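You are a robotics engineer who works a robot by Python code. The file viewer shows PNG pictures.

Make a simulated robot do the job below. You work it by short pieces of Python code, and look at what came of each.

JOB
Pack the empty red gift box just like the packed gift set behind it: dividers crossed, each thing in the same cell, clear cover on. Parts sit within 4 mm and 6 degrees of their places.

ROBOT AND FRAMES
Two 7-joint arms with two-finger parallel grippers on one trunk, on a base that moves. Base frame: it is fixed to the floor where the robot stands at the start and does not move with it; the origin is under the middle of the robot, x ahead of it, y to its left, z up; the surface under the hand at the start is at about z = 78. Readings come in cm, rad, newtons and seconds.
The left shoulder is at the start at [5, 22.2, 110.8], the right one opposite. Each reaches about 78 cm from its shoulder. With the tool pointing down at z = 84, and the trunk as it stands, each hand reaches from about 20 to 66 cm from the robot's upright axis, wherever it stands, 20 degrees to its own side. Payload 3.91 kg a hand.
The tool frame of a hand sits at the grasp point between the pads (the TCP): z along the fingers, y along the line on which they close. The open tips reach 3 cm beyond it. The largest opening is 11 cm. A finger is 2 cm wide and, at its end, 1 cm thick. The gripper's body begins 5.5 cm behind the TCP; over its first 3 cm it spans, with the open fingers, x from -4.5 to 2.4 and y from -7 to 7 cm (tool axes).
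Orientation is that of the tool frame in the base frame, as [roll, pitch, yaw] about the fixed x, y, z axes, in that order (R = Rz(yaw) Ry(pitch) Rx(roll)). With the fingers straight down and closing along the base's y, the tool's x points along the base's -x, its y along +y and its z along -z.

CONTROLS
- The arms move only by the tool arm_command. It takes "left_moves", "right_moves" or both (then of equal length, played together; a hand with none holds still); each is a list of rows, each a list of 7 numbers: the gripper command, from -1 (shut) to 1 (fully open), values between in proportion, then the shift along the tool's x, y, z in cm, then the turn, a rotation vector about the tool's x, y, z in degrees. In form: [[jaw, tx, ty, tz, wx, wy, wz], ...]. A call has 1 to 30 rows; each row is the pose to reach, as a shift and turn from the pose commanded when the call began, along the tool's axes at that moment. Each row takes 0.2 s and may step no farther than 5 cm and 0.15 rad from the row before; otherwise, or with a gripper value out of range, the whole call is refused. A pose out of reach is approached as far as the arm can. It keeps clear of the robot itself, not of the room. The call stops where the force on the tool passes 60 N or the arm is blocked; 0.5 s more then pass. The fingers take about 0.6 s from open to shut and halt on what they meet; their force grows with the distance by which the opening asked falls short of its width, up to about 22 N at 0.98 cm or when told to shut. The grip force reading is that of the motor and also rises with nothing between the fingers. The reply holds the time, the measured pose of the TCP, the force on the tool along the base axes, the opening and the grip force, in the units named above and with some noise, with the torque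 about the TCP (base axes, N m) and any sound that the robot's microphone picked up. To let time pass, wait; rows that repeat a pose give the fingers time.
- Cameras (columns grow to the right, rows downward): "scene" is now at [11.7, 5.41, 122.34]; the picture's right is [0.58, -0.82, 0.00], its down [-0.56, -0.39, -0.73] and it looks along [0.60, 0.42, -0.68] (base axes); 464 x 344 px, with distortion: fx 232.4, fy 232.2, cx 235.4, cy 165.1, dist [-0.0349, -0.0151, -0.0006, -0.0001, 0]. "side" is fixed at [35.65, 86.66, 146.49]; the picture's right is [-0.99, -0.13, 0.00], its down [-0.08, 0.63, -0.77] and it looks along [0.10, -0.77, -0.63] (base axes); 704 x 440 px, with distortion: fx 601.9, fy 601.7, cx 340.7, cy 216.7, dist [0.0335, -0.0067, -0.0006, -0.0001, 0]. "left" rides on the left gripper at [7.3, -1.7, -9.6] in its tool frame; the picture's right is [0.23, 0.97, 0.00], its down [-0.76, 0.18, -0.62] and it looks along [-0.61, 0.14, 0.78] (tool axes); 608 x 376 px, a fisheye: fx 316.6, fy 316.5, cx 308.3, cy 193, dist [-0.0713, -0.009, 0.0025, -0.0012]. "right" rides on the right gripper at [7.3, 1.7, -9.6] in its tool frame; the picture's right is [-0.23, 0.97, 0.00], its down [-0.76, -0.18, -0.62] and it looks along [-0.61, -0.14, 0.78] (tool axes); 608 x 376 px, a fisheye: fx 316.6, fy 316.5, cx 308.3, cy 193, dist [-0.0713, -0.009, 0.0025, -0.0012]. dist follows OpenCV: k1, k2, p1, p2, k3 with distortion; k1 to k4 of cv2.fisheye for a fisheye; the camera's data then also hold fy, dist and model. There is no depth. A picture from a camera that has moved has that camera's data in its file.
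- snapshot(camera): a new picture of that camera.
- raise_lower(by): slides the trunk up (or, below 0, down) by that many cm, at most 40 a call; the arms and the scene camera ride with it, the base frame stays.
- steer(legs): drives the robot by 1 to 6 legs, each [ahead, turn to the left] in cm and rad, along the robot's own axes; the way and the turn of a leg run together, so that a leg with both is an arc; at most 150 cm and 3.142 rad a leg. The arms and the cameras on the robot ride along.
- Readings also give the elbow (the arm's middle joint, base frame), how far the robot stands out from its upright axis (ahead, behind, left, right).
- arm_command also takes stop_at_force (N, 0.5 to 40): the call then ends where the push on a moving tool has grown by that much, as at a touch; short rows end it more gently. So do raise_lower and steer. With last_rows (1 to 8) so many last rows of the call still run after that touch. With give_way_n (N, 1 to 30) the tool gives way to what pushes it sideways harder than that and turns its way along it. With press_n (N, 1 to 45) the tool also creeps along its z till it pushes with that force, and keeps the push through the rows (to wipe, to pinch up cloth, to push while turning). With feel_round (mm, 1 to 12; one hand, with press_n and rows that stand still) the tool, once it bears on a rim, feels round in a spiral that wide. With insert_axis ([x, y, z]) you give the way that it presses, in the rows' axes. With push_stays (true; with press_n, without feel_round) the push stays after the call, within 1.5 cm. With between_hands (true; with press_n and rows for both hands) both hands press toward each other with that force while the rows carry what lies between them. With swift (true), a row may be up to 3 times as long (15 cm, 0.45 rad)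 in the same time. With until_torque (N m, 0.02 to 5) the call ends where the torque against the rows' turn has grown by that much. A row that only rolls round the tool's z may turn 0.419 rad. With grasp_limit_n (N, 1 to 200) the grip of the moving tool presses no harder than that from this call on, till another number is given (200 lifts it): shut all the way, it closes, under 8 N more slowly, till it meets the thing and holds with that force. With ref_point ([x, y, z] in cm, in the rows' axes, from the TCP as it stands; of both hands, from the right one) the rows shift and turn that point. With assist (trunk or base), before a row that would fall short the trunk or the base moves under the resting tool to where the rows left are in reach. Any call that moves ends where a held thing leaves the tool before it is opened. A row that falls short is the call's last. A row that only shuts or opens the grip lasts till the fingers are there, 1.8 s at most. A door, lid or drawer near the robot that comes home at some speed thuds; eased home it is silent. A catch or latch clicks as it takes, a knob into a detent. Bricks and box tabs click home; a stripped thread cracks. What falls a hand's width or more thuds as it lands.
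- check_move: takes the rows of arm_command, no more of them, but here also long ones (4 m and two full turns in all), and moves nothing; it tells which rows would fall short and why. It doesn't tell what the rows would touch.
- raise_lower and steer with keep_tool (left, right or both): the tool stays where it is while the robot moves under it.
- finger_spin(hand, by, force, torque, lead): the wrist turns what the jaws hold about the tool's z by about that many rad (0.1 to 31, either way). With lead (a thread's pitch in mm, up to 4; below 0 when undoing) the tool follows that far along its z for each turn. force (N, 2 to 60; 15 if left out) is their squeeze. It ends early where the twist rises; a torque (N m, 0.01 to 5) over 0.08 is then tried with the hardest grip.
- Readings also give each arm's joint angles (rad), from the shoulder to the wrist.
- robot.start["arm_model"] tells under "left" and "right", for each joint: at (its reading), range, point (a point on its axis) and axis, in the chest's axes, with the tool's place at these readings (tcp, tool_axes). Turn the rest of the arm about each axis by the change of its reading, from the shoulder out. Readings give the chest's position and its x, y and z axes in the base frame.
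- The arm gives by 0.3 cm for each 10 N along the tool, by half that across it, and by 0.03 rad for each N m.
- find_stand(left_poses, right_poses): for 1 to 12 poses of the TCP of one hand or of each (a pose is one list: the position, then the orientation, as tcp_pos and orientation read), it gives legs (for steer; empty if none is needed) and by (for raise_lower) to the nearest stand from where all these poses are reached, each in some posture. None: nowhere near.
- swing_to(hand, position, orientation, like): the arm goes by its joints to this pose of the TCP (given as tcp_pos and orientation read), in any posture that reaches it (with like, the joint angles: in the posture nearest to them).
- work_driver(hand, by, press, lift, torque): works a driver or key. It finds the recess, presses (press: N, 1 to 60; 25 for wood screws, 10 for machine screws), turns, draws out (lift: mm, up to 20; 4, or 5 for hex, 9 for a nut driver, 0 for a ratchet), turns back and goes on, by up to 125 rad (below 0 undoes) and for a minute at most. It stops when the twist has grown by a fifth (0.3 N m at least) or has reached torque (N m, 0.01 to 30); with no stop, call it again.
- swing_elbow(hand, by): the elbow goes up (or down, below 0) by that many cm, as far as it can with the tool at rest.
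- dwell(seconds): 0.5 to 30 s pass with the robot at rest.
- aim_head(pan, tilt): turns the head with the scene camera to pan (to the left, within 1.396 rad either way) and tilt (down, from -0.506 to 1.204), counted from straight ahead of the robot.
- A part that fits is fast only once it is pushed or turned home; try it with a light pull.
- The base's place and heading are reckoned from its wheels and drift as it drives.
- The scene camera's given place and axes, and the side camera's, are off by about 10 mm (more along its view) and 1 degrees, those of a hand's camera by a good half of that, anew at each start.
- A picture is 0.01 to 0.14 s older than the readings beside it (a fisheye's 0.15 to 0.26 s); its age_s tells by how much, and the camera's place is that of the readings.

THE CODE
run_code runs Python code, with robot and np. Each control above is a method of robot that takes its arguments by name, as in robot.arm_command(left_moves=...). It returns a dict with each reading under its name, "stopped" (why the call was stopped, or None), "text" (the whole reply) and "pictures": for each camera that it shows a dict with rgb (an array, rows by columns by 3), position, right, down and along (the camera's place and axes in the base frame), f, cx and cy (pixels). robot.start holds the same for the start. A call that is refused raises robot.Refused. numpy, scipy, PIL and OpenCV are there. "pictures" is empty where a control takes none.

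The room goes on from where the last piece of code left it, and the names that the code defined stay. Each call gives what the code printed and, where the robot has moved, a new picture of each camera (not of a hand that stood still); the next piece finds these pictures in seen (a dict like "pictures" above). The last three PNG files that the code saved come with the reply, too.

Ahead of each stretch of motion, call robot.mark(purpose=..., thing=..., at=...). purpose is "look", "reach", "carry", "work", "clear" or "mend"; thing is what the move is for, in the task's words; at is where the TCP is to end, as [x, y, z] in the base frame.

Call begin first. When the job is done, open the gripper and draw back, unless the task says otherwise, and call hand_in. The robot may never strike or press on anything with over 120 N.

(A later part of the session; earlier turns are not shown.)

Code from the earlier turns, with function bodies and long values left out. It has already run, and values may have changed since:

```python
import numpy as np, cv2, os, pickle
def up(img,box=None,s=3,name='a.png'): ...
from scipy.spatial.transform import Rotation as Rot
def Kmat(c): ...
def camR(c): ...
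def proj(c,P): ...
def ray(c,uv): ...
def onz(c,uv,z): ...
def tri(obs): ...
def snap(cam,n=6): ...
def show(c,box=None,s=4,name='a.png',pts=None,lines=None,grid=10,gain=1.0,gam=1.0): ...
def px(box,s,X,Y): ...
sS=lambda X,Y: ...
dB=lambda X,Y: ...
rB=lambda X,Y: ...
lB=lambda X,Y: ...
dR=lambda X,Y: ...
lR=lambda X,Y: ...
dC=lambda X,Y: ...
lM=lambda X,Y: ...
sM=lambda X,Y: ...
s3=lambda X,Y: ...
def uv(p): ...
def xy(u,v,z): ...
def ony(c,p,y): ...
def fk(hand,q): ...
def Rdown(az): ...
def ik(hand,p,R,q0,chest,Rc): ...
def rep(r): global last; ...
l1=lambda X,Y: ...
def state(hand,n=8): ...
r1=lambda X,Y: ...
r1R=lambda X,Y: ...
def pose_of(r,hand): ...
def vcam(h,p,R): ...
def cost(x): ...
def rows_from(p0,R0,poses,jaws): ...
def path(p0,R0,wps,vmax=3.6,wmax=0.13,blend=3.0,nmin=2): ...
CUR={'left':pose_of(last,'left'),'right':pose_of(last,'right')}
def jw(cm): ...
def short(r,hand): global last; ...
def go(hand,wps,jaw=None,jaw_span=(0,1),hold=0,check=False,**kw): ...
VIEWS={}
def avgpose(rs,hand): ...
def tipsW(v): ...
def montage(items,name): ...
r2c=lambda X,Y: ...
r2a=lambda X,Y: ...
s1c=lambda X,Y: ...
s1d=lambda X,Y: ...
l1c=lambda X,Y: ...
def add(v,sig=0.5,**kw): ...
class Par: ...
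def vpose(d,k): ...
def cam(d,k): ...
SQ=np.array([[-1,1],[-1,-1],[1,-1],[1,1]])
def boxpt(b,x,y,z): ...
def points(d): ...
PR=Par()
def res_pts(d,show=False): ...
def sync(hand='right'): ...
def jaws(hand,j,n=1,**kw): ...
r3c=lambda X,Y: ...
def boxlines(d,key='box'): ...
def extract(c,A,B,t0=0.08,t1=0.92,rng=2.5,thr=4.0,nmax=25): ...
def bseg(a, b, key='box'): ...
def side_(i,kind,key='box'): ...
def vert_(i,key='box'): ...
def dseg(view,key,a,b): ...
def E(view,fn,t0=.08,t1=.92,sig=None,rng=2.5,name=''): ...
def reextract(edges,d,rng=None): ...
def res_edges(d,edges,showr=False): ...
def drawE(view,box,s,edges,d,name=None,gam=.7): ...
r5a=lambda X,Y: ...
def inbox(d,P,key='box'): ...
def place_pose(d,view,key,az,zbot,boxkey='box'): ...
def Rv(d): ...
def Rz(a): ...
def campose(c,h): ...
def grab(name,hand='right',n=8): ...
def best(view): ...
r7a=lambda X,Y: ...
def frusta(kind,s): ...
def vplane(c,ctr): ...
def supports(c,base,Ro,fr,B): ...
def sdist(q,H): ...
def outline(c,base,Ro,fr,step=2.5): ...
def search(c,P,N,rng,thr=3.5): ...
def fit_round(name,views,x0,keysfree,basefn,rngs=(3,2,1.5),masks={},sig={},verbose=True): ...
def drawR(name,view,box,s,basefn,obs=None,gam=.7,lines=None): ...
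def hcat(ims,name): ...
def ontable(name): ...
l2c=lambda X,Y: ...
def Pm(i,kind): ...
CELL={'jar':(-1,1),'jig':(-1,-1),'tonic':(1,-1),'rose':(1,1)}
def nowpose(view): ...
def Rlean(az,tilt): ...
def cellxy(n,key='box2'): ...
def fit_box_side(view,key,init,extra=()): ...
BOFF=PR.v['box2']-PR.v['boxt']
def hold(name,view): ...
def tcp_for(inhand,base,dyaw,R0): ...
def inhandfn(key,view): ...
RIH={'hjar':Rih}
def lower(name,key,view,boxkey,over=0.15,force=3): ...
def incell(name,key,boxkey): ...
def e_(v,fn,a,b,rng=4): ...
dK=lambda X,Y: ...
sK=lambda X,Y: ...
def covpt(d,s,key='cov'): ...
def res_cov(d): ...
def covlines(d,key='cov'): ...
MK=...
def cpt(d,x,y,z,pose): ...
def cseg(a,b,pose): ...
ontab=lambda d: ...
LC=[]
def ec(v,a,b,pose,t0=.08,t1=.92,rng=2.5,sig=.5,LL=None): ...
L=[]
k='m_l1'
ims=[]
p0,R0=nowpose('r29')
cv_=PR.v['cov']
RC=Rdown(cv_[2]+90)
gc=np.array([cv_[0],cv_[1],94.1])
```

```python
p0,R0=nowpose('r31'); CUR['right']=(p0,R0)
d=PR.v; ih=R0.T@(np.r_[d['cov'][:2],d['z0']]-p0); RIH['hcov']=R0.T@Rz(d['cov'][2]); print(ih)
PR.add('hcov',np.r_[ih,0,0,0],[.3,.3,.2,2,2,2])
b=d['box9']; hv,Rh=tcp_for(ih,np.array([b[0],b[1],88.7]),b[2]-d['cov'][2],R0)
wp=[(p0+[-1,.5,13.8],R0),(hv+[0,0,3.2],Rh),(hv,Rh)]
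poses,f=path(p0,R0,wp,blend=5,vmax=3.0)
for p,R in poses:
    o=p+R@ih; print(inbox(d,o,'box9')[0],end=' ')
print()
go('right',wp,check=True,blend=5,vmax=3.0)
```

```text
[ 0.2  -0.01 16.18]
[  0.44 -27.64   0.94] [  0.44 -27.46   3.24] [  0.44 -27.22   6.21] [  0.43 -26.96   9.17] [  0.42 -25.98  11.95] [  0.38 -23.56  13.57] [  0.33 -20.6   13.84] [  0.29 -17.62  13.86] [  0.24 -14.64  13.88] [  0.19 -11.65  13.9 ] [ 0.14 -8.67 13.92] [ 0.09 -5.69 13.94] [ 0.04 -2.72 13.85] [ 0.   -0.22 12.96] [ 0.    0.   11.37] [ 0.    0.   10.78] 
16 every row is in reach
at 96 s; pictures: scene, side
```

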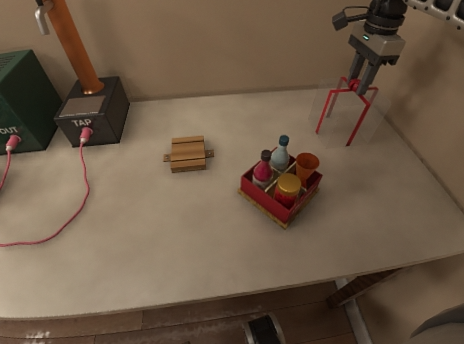

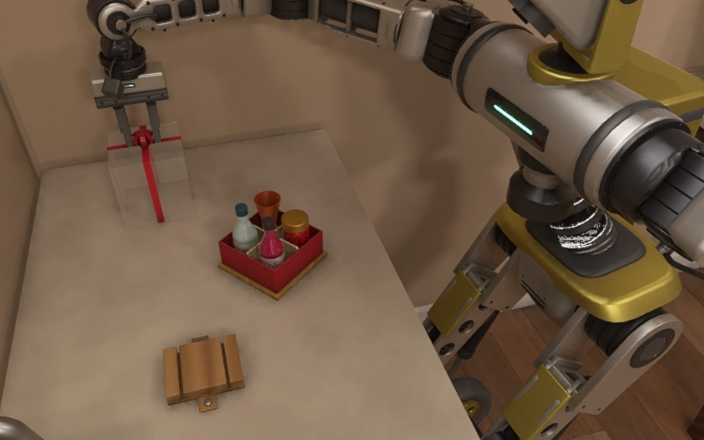

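```python
robot.mark(purpose='carry',thing='clear cover',at=[float(hv[0]),float(hv[1]),94.9])
r=go('right',wp,blend=5,vmax=3.0)
c=grab('r32'); nowpose('r32'); grab('d32','side',12); grab('s32','scene',12)
PR.add('c_s32',PR.v['c_s29'].copy(),[.2,.2,.2,.05,.05,.05])
def held(view,key='hcov'):
    def f(d):
        p,R=vpose(d,view); e=d[key]; return p+R@e[:3],R@Rv(e[3:])@RIH['hcov']
    return f
def covl(d,pose): return [(cpt(d,*SQ[i],z,pose),cpt(d,*SQ[(i+1)%4],z,pose)) for i in range(4) for z in(0,1)]
show(cam(PR.v,'r32'),(130,0,490,280),4,'a.png',gam=.8,lines=covl(PR.v,held('r32'))+boxlines(PR.v,'box9'))
montage([dict(c=cam(PR.v,'d32'),box=(195,70,345,310),s=5,gam=.8,lines=covl(PR.v,held('r32'))),dict(c=cam(PR.v,'s32'),box=(220,70,370,240),s=6,gam=.8,lines=covl(PR.v,held('r32')))],'b.png')
```

```text
t 99.3 stopped: None | tcp [ 56.86  17.63 104.99] az 152.58 zax [   0.39    0.09 -100.  ] F [0.6, -0.4, -0.6] T [0.02, 0.01, 0.0] open 3.48 grip 22.0
   q [2.004, 0.909, -1.587, 1.967, -1.201, 1.765, -0.99] elbow uv [ 49.2  -32.43] 117.73 chest [14.25, 13.87, 109.41]
    ["right joints allow a turn about the tool's z of: [4.363, -2.094]"]
r32 pose by camera [ 56.93  17.66 104.78] az 152.67 [   0.46    0.04 -100.  ]
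at 99 s; pictures: scene, right, side, a.png, b.png
```

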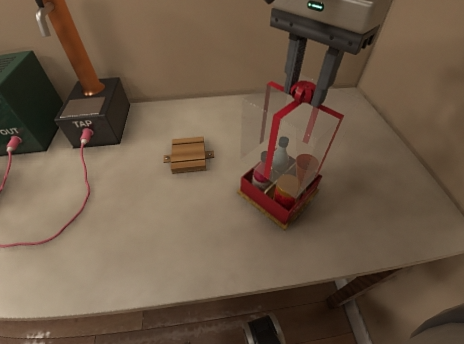

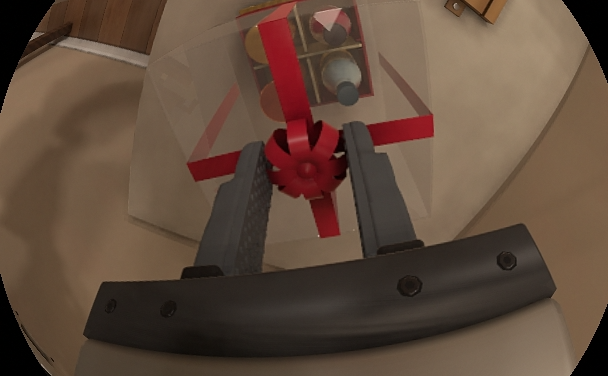

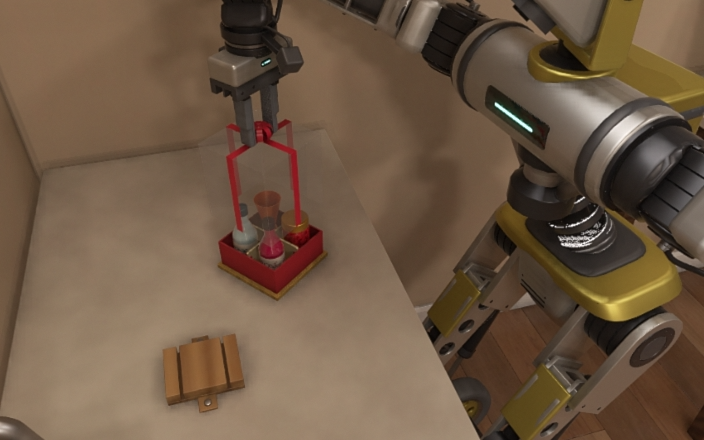

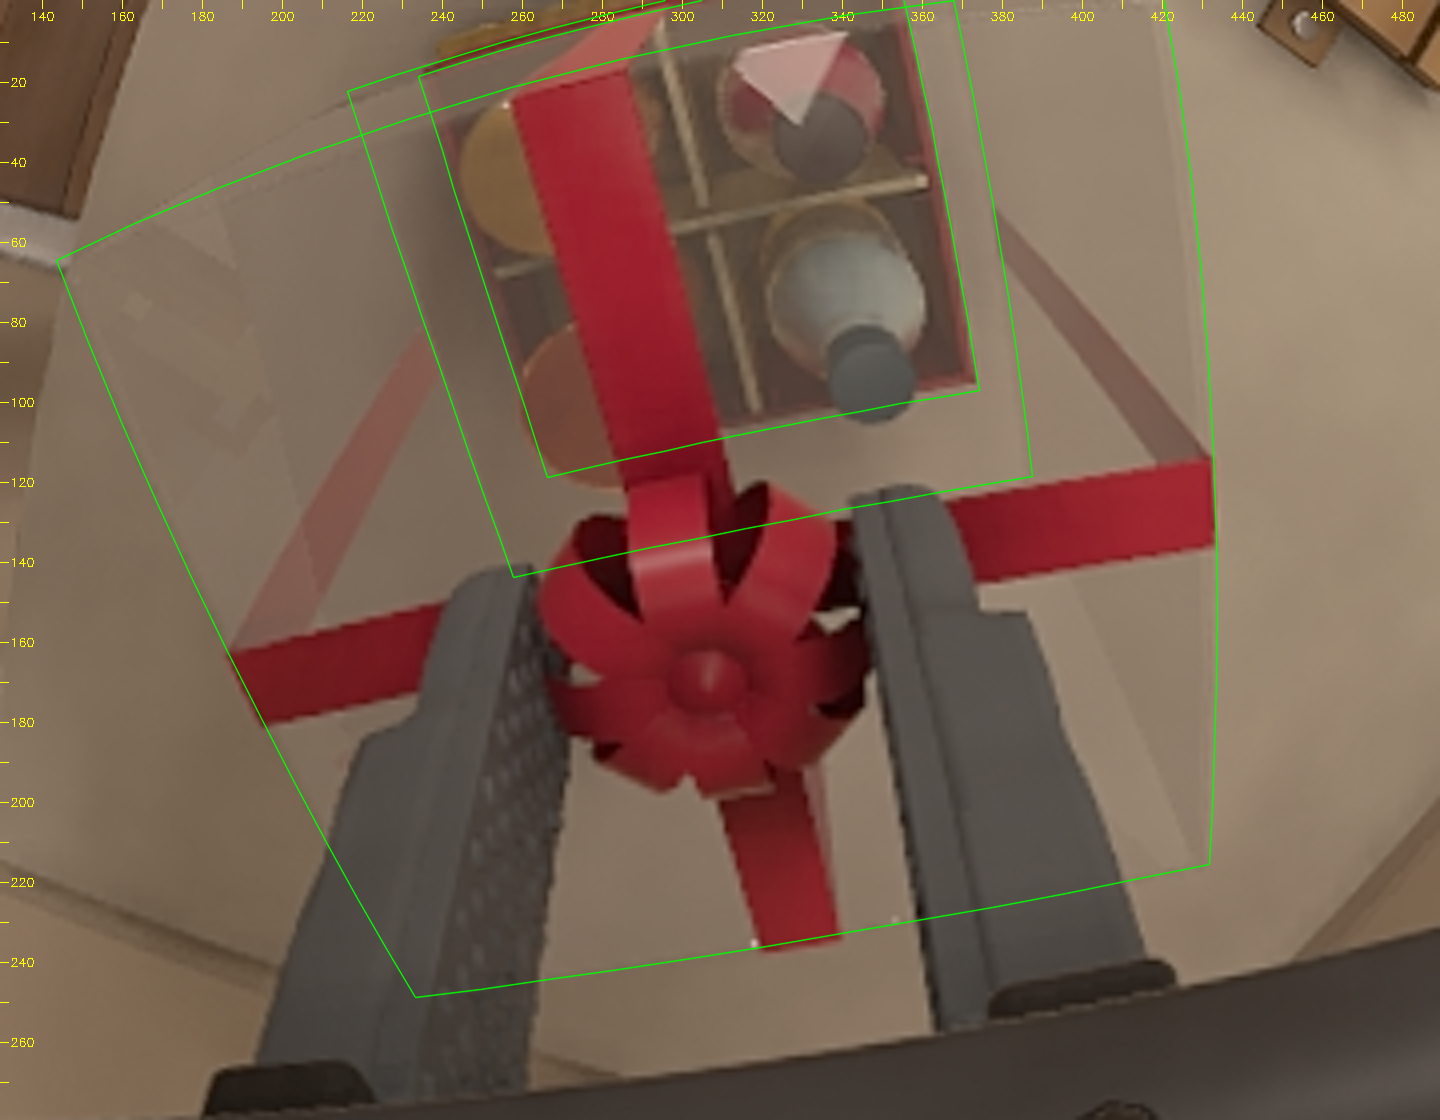

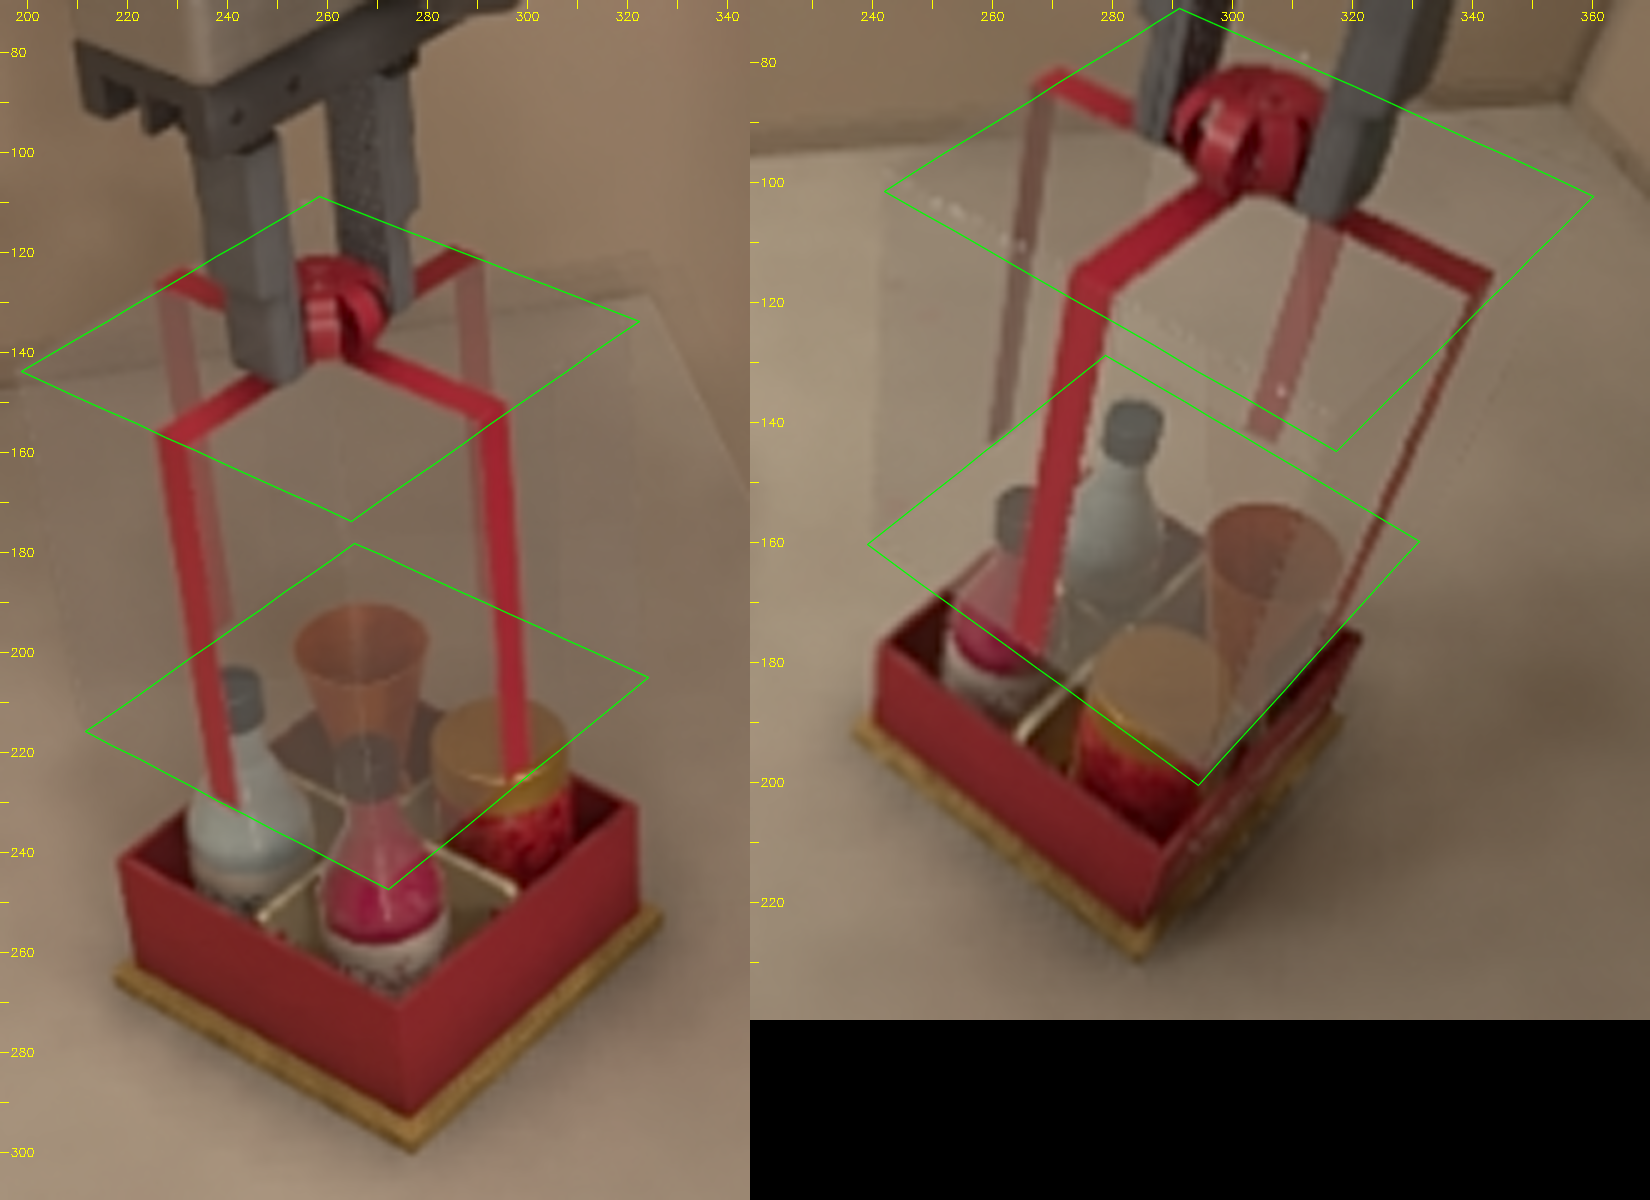

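```python
def cover_edges(rv,dv,pose,far=True):
    LL=[]
    for s in(.5,-.5):
        ec(rv,(s,1,1),(s,0,1),pose,.05,.6,LL=LL); ec(rv,(s,-1,1),(s,0,1),pose,.05,.4,LL=LL)
        ec(rv,(1,s,1),(0,s,1),pose,.05,.4,LL=LL); ec(rv,(-1,s,1),(0,s,1),pose,.05,.35,LL=LL)
        ec(rv,(-1,s,1),(-1,s,0),pose,.25,.9,LL=LL); ec(rv,(1,s,1),(1,s,0),pose,.25,.8,LL=LL)
        ec(dv,(s,1,1),(s,1,0),pose,.08,.92,1.5,.35,LL=LL) if s>0 else ec(dv,(s,1,1),(s,1,0),pose,.08,.55,1.5,.35,LL=LL)
        ec(dv,(1,s,1),(1,s,0),pose,.08,.92,1.5,.35,LL=LL) if s<0 else ec(dv,(1,s,1),(1,s,0),pose,.55,.92,1.5,.35,LL=LL)
        ec(dv,(s,1,1),(s,0,1),pose,.1,.6,1.3,LL=LL); ec(dv,(1,s,1),(0,s,1),pose,.1,.45,1.3,LL=LL)
    ec(rv,(1,.5,1),(1,-.5,1),pose,.2,.8,LL=LL); ec(rv,(-1,.5,1),(-1,-.5,1),pose,.2,.8,LL=LL); ec(rv,(.5,-1,1),(-.5,-1,1),pose,.2,.8,LL=LL); ec(rv,(.5,1,1),(-.5,1,1),pose,.2,.8,LL=LL)
    ec(dv,(.5,1,0),(-.5,1,0),pose,.2,.8,1.5,LL=LL); ec(dv,(1,.5,0),(1,-.5,0),pose,.2,.8,1.5,LL=LL)
    return LL
fit_box_side('d32','box10','box9'); PR.v['box10']=PR.v['box10']+BOFF
L32=cover_edges('r32','d32',held('r32'))
L=[]; e_('r32',side_(2,'o','box10'),.05,.85,2); e_('r32',side_(1,'o','box10'),.42,.6,2); e_('r32',side_(0,'o','box10'),.5,.8,2); L32+=L
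PR.add('e_r32',np.zeros(6),[.1]*3+[.1]*3)
for _ in range(3):
    reextract(L32,PR.v); PR.solve(lambda d:np.r_[res_edges(d,L32),res_edges(d,LC)],keys=['hcov','e_r32','cdim','rib','cov','e_r29'],verbose=_==2)
_=res_edges(PR.v,L32,True)
def cover_report(view,boxkey,key='hcov'):
    d=PR.v; o,R=held(view,key)(d); Rb=Rz(d[boxkey][2]).T@R
    print('cover foot in box',inbox(d,o,boxkey)[0],'rot',np.degrees(Rot.from_matrix(Rb).as_rotvec())); return o,R
cover_report('r32','box10')
hcat([drawE('r32',(180,0,440,245),4,L32,PR.v),drawE('d32',(205,110,335,305),5,L32,PR.v)],'a.png')
```

```text
box10 [56.91 17.65 62.76] +- [0.02 0.02 0.3 ]
rms 0.45 818
  hcov [ 0.07 -0.06 16.2   0.05 -0.03  0.17] +- [0.02 0.01 0.04 0.05 0.06 0.03]
  e_r32 [ 0.12  0.07  0.15 -0.36 -0.04  0.01] +- [0.02 0.06 0.03 0.13 0.06 0.09]
  cdim [12.28 12.92] +- [0.02 0.04]
  rib [1.2] +- [0.]
  cov [81.74  5.39 26.07] +- [0.03 0.05 0.08]
  e_r29 [ 0.01  0.15  0.05  0.06  0.03 -0.  ] +- [0.03 0.05 0.04 0.06 0.05 0.08]
r32 (0.5, 1, 1)(0.5, 0, 1) 24 mean -0.06 sd 0.17
r32 (0.5, -1, 1)(0.5, 0, 1) 13 mean 0.35 sd 0.63
r32 (1, 0.5, 1)(0, 0.5, 1) 22 mean -0.09 sd 0.12
r32 (-1, 0.5, 1)(0, 0.5, 1) 16 mean -0.02 sd 0.19
r32 (-1, 0.5, 1)(-1, 0.5, 0) 25 mean 0.04 sd 0.14
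r32 (1, 0.5, 1)(1, 0.5, 0) 21 mean 0.05 sd 0.06
d32 (0.5, 1, 1)(0.5, 1, 0) 25 mean -0.06 sd 0.17
d32 (1, 0.5, 1)(1, 0.5, 0) 12 mean -0.06 sd 0.22
d32 (0.5, 1, 1)(0.5, 0, 1) 9 mean 0.03 sd 0.05
d32 (1, 0.5, 1)(0, 0.5, 1) 6 mean -0.12 sd 0.04
r32 (-0.5, 1, 1)(-0.5, 0, 1) 25 mean 0.15 sd 0.11
r32 (-0.5, -1, 1)(-0.5, 0, 1) 14 mean -0.07 sd 0.14
r32 (1, -0.5, 1)(0, -0.5, 1) 21 mean -0.04 sd 0.14
r32 (-1, -0.5, 1)(0, -0.5, 1) 16 mean -0.14 sd 0.18
r32 (-1, -0.5, 1)(-1, -0.5, 0) 25 mean 0.09 sd 0.06
r32 (1, -0.5, 1)(1, -0.5, 0) 22 mean -0.19 sd 0.09
d32 (-0.5, 1, 1)(-0.5, 1, 0) 17 mean 0.07 sd 0.11
d32 (1, -0.5, 1)(1, -0.5, 0) 25 mean -0.04 sd 0.13
d32 (-0.5, 1, 1)(-0.5, 0, 1) 9 mean -0.21 sd 0.06
d32 (1, -0.5, 1)(0, -0.5, 1) 6 mean 0.14 sd 0.07
r32 (1, 0.5, 1)(1, -0.5, 1) 6 mean -0.14 sd 0.21
r32 (-1, 0.5, 1)(-1, -0.5, 1) 6 mean 0.09 sd 0.08
r32 (0.5, -1, 1)(-0.5, -1, 1) 6 mean -0.06 sd 0.14
r32 (0.5, 1, 1)(-0.5, 1, 1) 9 mean 0.08 sd 0.07
d32 (0.5, 1, 0)(-0.5, 1, 0) 2 mean 0.55 sd 0.33
d32 (1, 0.5, 0)(1, -0.5, 0) 3 mean -0.35 sd 0.15
r32  25 mean -0.21 sd 0.20
r32  9 mean -0.13 sd 0.15
r32  14 mean -0.30 sd 0.44
cover foot in box [ 0.01 -0.1  10.92] rot [-0.03  0.37 -0.38]
at 99 s; pictures: a.png
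```

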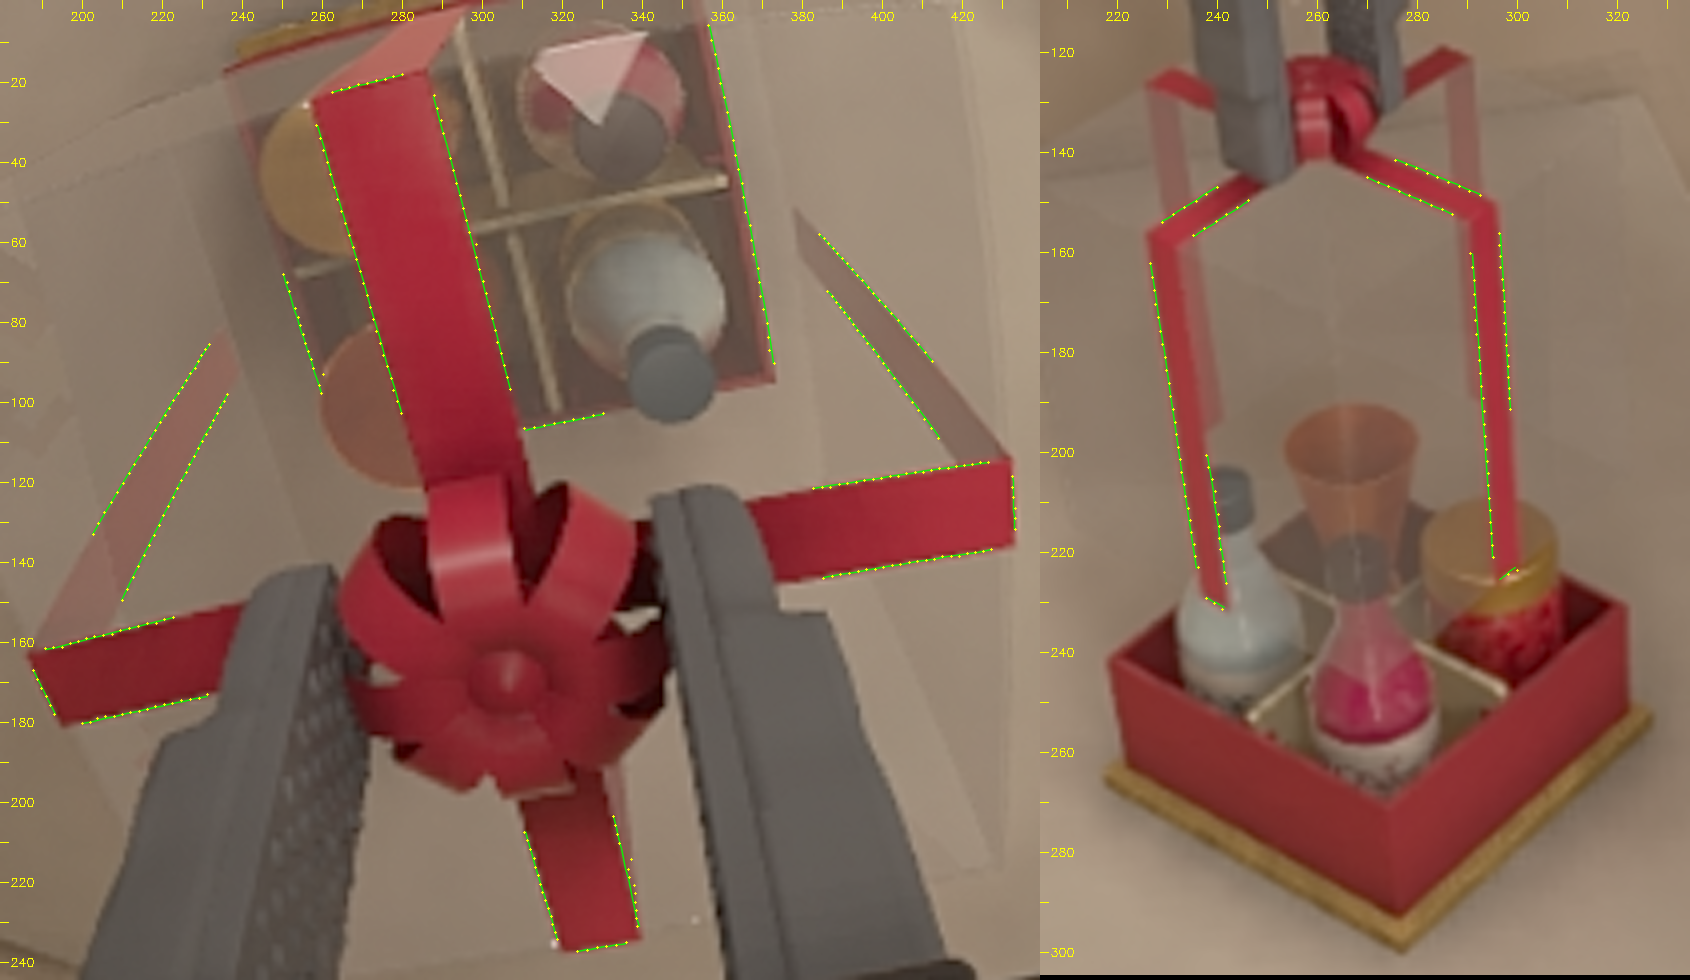

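```python
def cover_target(view,boxkey,z,key='hcov'):
    d=PR.v; p,R=vpose(d,view); o,Rc=held(view,key)(d); b=d[boxkey]
    Q=Rz(b[2])@Rc.T; RT=Q@R; return np.array([b[0],b[1],z])-RT@d[key][:3],RT
pT,RT=cover_target('r32','box10',83.85); CUR['right']=vpose(PR.v,'r32'); print(pT-CUR['right'][0])
r=go('right',[(np.r_[pT[:2],CUR['right'][0][2]-1.2],RT),(pT,RT)],vmax=1.3,blend=.6)
c=grab('r33'); nowpose('r33'); grab('d33','side',12); grab('s33','scene',12)
L33=cover_edges('r33','d33',held('r33'))
L=[]; e_('r33',side_(2,'o','box10'),.05,.9,2); e_('r33',side_(1,'o','box10'),.42,.6,2); e_('r33',side_(0,'o','box10'),.05,.2,2); e_('r33',side_(0,'o','box10'),.55,.75,2); L33+=L
PR.add('e_r33',np.zeros(6),[.1]*3+[.15]*3)
for _ in range(3):
    reextract(L33,PR.v); PR.solve(lambda d:np.r_[res_edges(d,L33),res_edges(d,L32)],keys=['hcov','e_r32','e_r33'],verbose=_==2)
_=res_edges(PR.v,L33,True)
cover_report('r33','box10')
hcat([drawE('r33',(180,0,440,245),4,L33,PR.v),drawE('d33',(205,130,335,305),6,L33,PR.v)],'a.png')
show(VIEWS['s33']['c'],(225,90,355,240),7,'b.png',gam=.8)
```

```text
[-0.14 -0.06 -4.98]
t 101.0 stopped: None | tcp [ 56.84  17.59 100.03] az 153.04 zax [  0.39   0.99 -99.99] F [-0.6, 0.8, -0.7] T [0.01, -0.01, 0.01] open 3.48 grip 22.3
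   q [1.934, 0.946, -1.656, 2.044, -1.292, 1.651, -0.988] elbow uv [ 48.95 -32.91] 115.82 chest [14.22, 13.99, 109.35]
    ["right joints allow a turn about the tool's z of: [4.014, -1.92]"]
r33 pose by camera [ 56.91  17.7  100.  ] az 153.20 [   0.4     0.87 -100.  ]
rms 0.54 882
  hcov [ 0.06 -0.05 16.2   0.02 -0.06  0.16] +- [0.01 0.01 0.01 0.03 0.04 0.02]
  e_r32 [ 0.12  0.08  0.15 -0.37 -0.04  0.01] +- [0.02 0.05 0.03 0.12 0.06 0.09]
  e_r33 [ 0.1  -0.03 -0.1   0.09  0.36  0.01] +- [0.02 0.03 0.02 0.1  0.12 0.1 ]
r33 (0.5, 1, 1)(0.5, 0, 1) 25 mean -0.03 sd 0.10
r33 (0.5, -1, 1)(0.5, 0, 1) 12 mean 0.53 sd 0.72
r33 (1, 0.5, 1)(0, 0.5, 1) 22 mean -0.08 sd 0.12
r33 (-1, 0.5, 1)(0, 0.5, 1) 16 mean 0.02 sd 0.18
r33 (-1, 0.5, 1)(-1, 0.5, 0) 25 mean 0.10 sd 0.19
r33 (1, 0.5, 1)(1, 0.5, 0) 21 mean 0.04 sd 0.06
d33 (0.5, 1, 1)(0.5, 1, 0) 25 mean -0.01 sd 0.13
d33 (1, 0.5, 1)(1, 0.5, 0) 12 mean 0.10 sd 0.07
d33 (0.5, 1, 1)(0.5, 0, 1) 8 mean 0.17 sd 0.07
d33 (1, 0.5, 1)(0, 0.5, 1) 6 mean -0.20 sd 0.08
r33 (-0.5, 1, 1)(-0.5, 0, 1) 25 mean 0.14 sd 0.09
r33 (-0.5, -1, 1)(-0.5, 0, 1) 14 mean -0.07 sd 0.14
r33 (1, -0.5, 1)(0, -0.5, 1) 21 mean -0.01 sd 0.14
r33 (-1, -0.5, 1)(0, -0.5, 1) 16 mean -0.12 sd 0.15
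r33 (-1, -0.5, 1)(-1, -0.5, 0) 25 mean 0.06 sd 0.12
r33 (1, -0.5, 1)(1, -0.5, 0) 22 mean -0.19 sd 0.08
d33 (-0.5, 1, 1)(-0.5, 1, 0) 16 mean 0.05 sd 0.11
d33 (1, -0.5, 1)(1, -0.5, 0) 25 mean -0.05 sd 0.10
d33 (-0.5, 1, 1)(-0.5, 0, 1) 8 mean -0.06 sd 0.08
d33 (1, -0.5, 1)(0, -0.5, 1) 6 mean 0.03 sd 0.04
r33 (1, 0.5, 1)(1, -0.5, 1) 6 mean -0.12 sd 0.21
r33 (-1, 0.5, 1)(-1, -0.5, 1) 6 mean 0.10 sd 0.07
r33 (0.5, -1, 1)(-0.5, -1, 1) 6 mean 0.02 sd 0.15
r33 (0.5, 1, 1)(-0.5, 1, 1) 9 mean 0.03 sd 0.07
d33 (0.5, 1, 0)(-0.5, 1, 0) 2 mean 0.50 sd 0.07
d33 (1, 0.5, 0)(1, -0.5, 0) 3 mean -0.40 sd 0.17
r33  25 mean 0.03 sd 0.17
r33  3 mean 0.38 sd 0.93
r33  9 mean -0.01 sd 0.56
r33  12 mean 0.19 sd 0.57
cover foot in box [0.08 0.1  5.8 ] rot [ 0.75 -0.31  0.12]
at 101 s; pictures: scene, right, side, a.png, b.png
```

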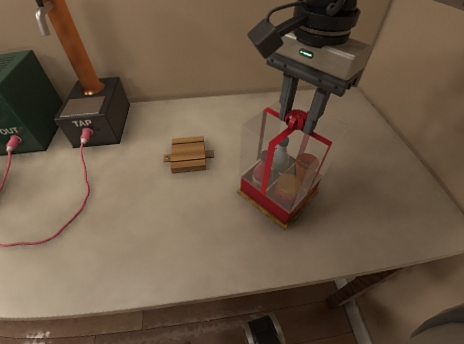

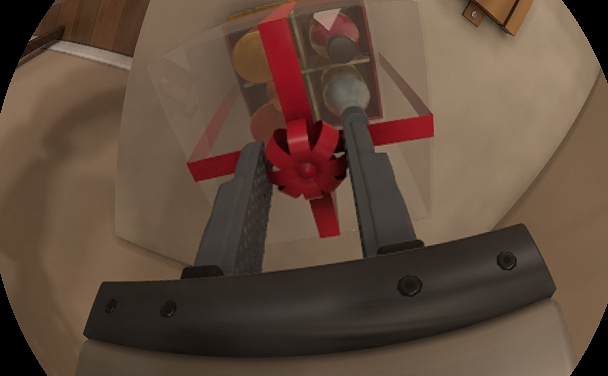

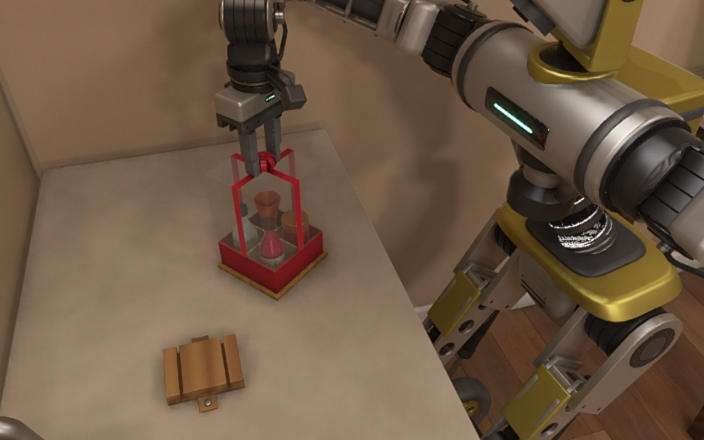

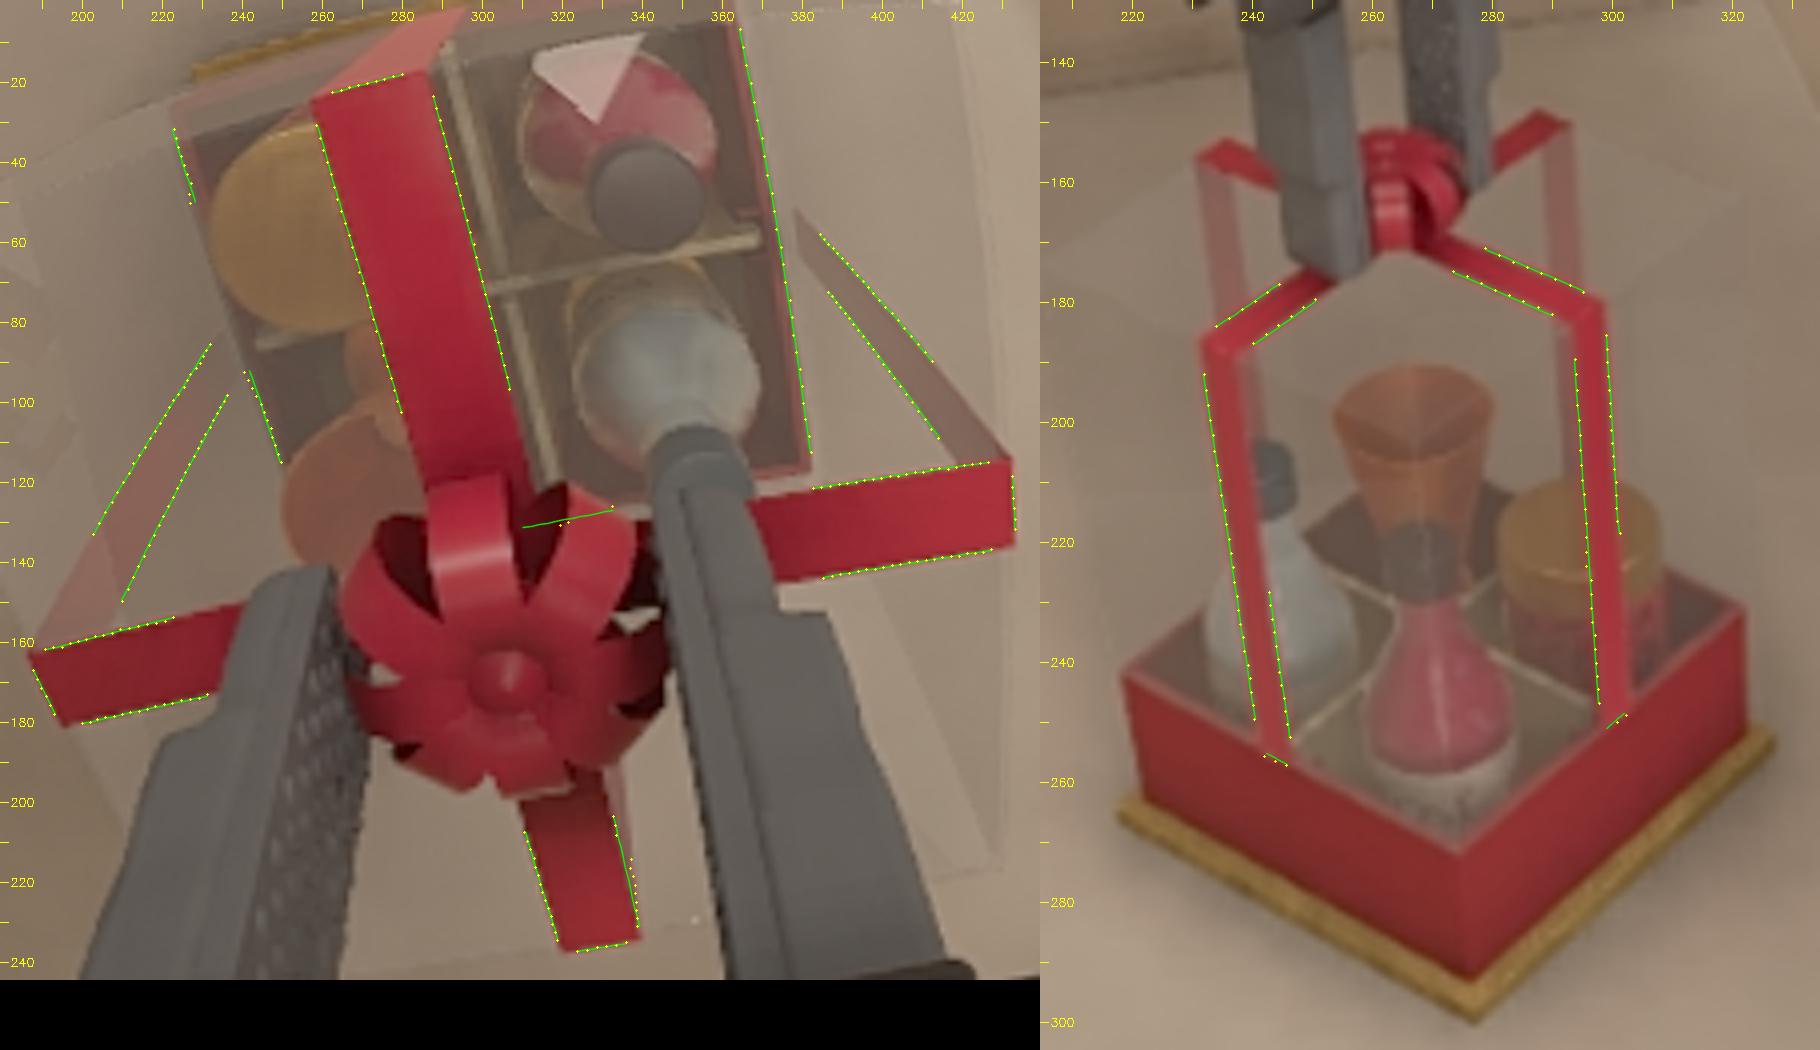

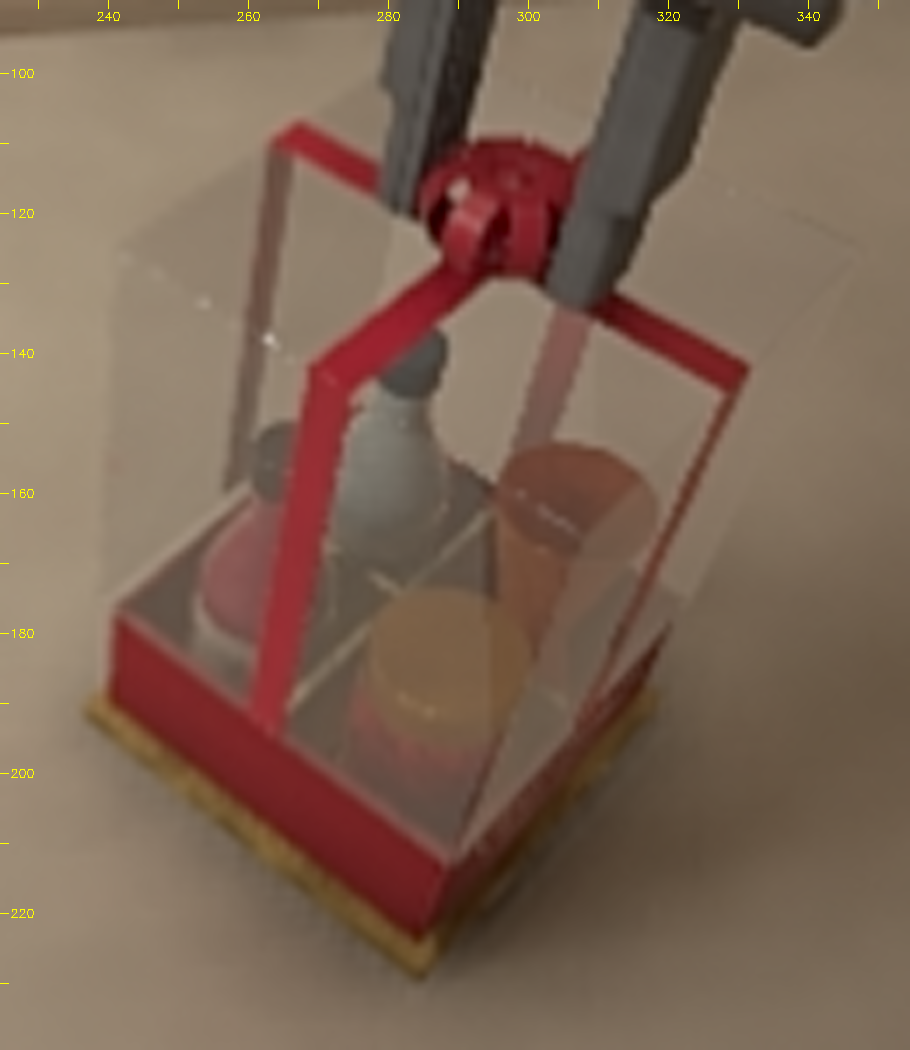

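```python
pose=held('r33')
L33=cover_edges('r33','d33',pose)
L=[]; e_('r33',side_(2,'o','box10'),.05,.9,1.8); e_('r33',side_(1,'o','box10'),.9,.98,1.8); e_('r33',side_(0,'o','box10'),.05,.2,1.8); e_('r33',side_(0,'o','box10'),.55,.75,1.8); e_('r33',side_(3,'pb','box10'),.62,.95,1.8); e_('r33',side_(3,'i','box10'),.05,.4,1.8)
e_('s33',side_(3,'w','box10'),.1,.9,1.5); e_('s33',side_(0,'w','box10'),.1,.9,1.5); e_('s33',vert_(3,'box10'),.1,.9,1.5)
for i in(2,3): e_('d33',side_(i,'w','box10'),.1,.9,1.5)
L33+=L
for s in(.5,-.5):
    ec('s33',(s,1,1),(s,1,0),pose,.08,.9,1.8,.7,LL=L33); ec('s33',(1,s,1),(1,s,0),pose,.15,.9,1.3,1.0,LL=L33); ec('s33',(s,-1,1),(s,-1,0),pose,.4,.7,1.5,1.,LL=L33)
PR.add('c_s33',PR.v['c_s29'].copy(),[.3,.3,.3,.3,.3,.3])
PR.add('e_r33',np.zeros(6),[.1]*3+[.15]*3); PR.v['e_r33']=np.array([.08,-.02,-.08,0,.1,0])
for _ in range(3):
    reextract(L33,PR.v); PR.solve(lambda d:res_edges(d,L33),keys=['hcov','e_r33','c_s33'],verbose=_==2)
_=res_edges(PR.v,L33[-15:],True)
cover_report('r33','box10')
hcat([drawE('r33',(200,0,400,150),5,L33,PR.v),drawE('s33',(230,100,340,235),6,L33,PR.v)],'a.png')
```

```text
rms 0.6 658
  hcov [ 0.06 -0.05 16.2   0.02 -0.06  0.15] +- [0.01 0.01 0.01 0.05 0.06 0.03]
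  e_r33 [ 0.08 -0.04 -0.08  0.13  0.34 -0.26] +- [0.02 0.03 0.02 0.1  0.07 0.09]
  c_s33 [ 1.17  0.71  1.3  -1.12  1.75 -0.27] +- [0.19 0.13 0.2  0.17 0.23 0.18]
r33  9 mean -0.14 sd 0.61
r33  12 mean 0.33 sd 0.52
r33  21 mean -0.49 sd 0.81
r33  12 mean 0.27 sd 0.11
s33  22 mean -0.01 sd 0.05
s33  11 mean -0.06 sd 0.48
s33  5 mean -0.02 sd 0.09
d33  25 mean 0.06 sd 0.07
d33  24 mean -0.05 sd 0.04
s33 (0.5, 1, 1)(0.5, 1, 0) 20 mean -0.01 sd 0.22
s33 (1, 0.5, 1)(1, 0.5, 0) 18 mean -0.08 sd 0.12
s33 (0.5, -1, 1)(0.5, -1, 0) 6 mean -0.09 sd 0.05
s33 (-0.5, 1, 1)(-0.5, 1, 0) 20 mean 0.14 sd 0.19
s33 (1, -0.5, 1)(1, -0.5, 0) 17 mean -0.07 sd 0.31
s33 (-0.5, -1, 1)(-0.5, -1, 0) 6 mean -0.14 sd 0.11
cover foot in box [0.08 0.11 5.82] rot [ 0.74 -0.36 -0.13]
at 101 s; pictures: a.png
```

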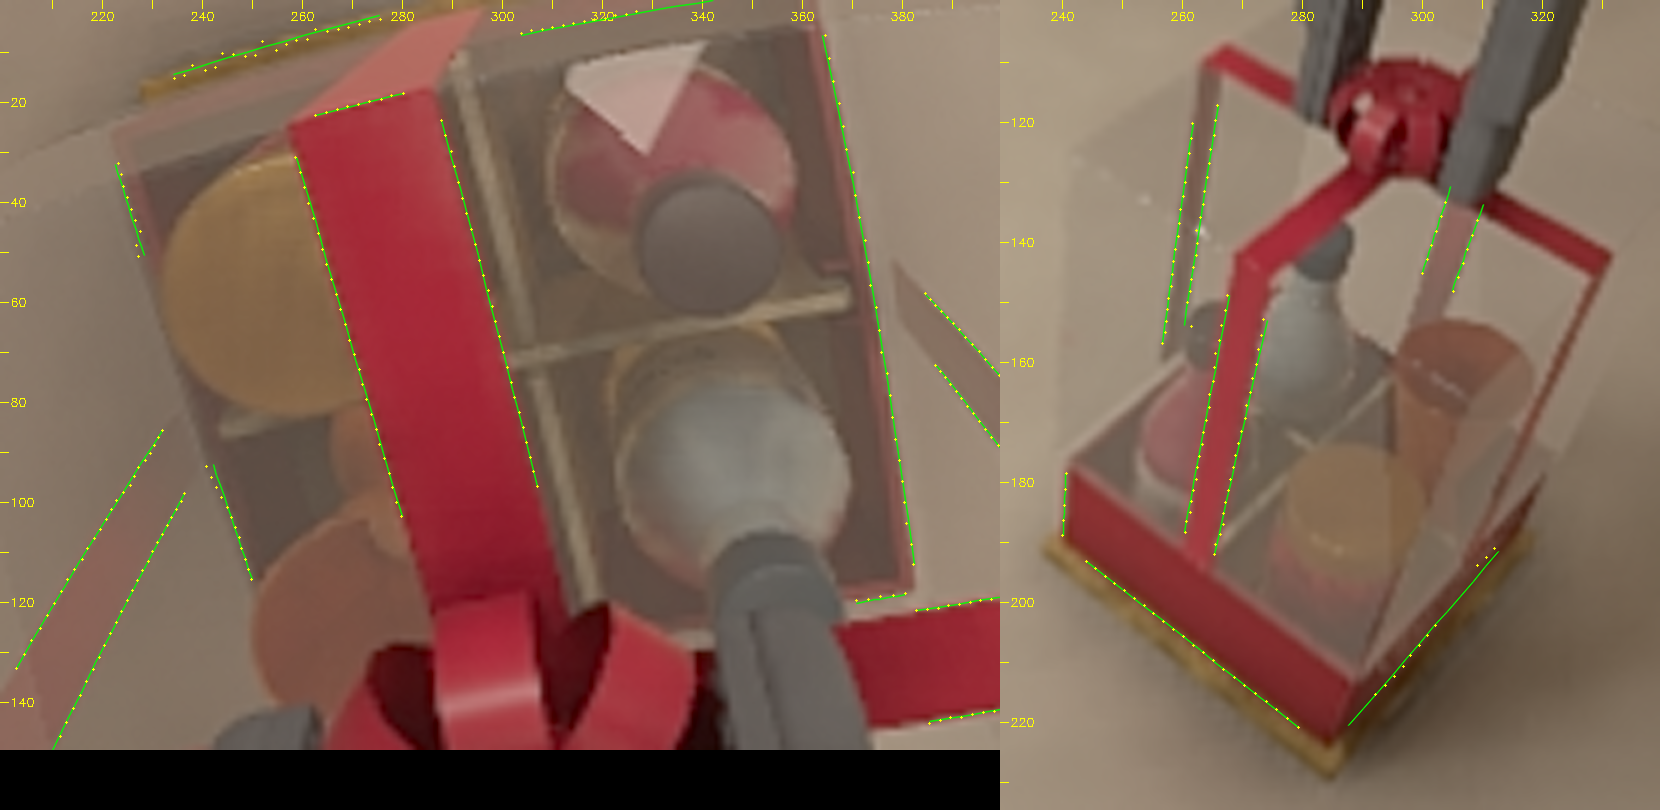

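```python
p0,R0=vpose(PR.v,'r33'); dl=Rz(PR.v['box10'][2])@np.array([-.08,-.09,0])
zs=[0,.08,.25,.5,.8,1.2,1.7,2.2,2.7,3.2,3.7,4.2,4.6,4.9,5.1,5.25]
rows=rows_from(p0,R0,[(p0+dl-[0,0,z],R0) for z in zs],[-1]*len(zs))
robot.mark(purpose='work',thing='clear cover',at=[float(v) for v in p0+dl-[0,0,5.05]])
r=robot.arm_command(right_moves=rows,stop_at_force=3); short(r,'right')
c=grab('r34'); nowpose('r34'); grab('d34','side',12); grab('s34','scene',12)
show(cam(PR.v,'r34'),(130,0,490,280),3,'a.png',gam=.8,lines=boxlines(PR.v,'box10'))
montage([dict(c=cam(PR.v,'d34'),box=(200,140,340,310),s=6,gam=.8),dict(c=VIEWS['s34']['c'],box=(225,100,355,240),s=7,gam=.8)],'b.png')
```

```text
t 104.9 stopped: stopped in row 16 (right hand): the force on the tool changed by as much as was asked; the commanded pose now lies on the row's line, as far along as the tool got | tcp [56.96 17.5  95.01] az 153.09 zax [   0.52    0.81 -100.  ] F [0.6, -0.3, 0.2] T [-0.06, 0.01, 0.01] open 3.48 grip 22.7
   q [1.829, 0.967, -1.703, 2.089, -1.41, 1.56, -0.977] elbow uv [ 49.1  -33.22] 113.78 chest [14.21, 13.99, 109.35]
    ["right joints allow a turn about the tool's z of: [4.014, -1.92]", "stopped in row 16 (right hand): the force on the tool changed by as much as was asked; the commanded pose now lies on the row's line, as far along as the tool got"]
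r34 pose by camera [57.02 17.6  94.96] az 153.18 [   0.37    0.83 -100.  ]
at 105 s; pictures: scene, right, side, a.png, b.png
```

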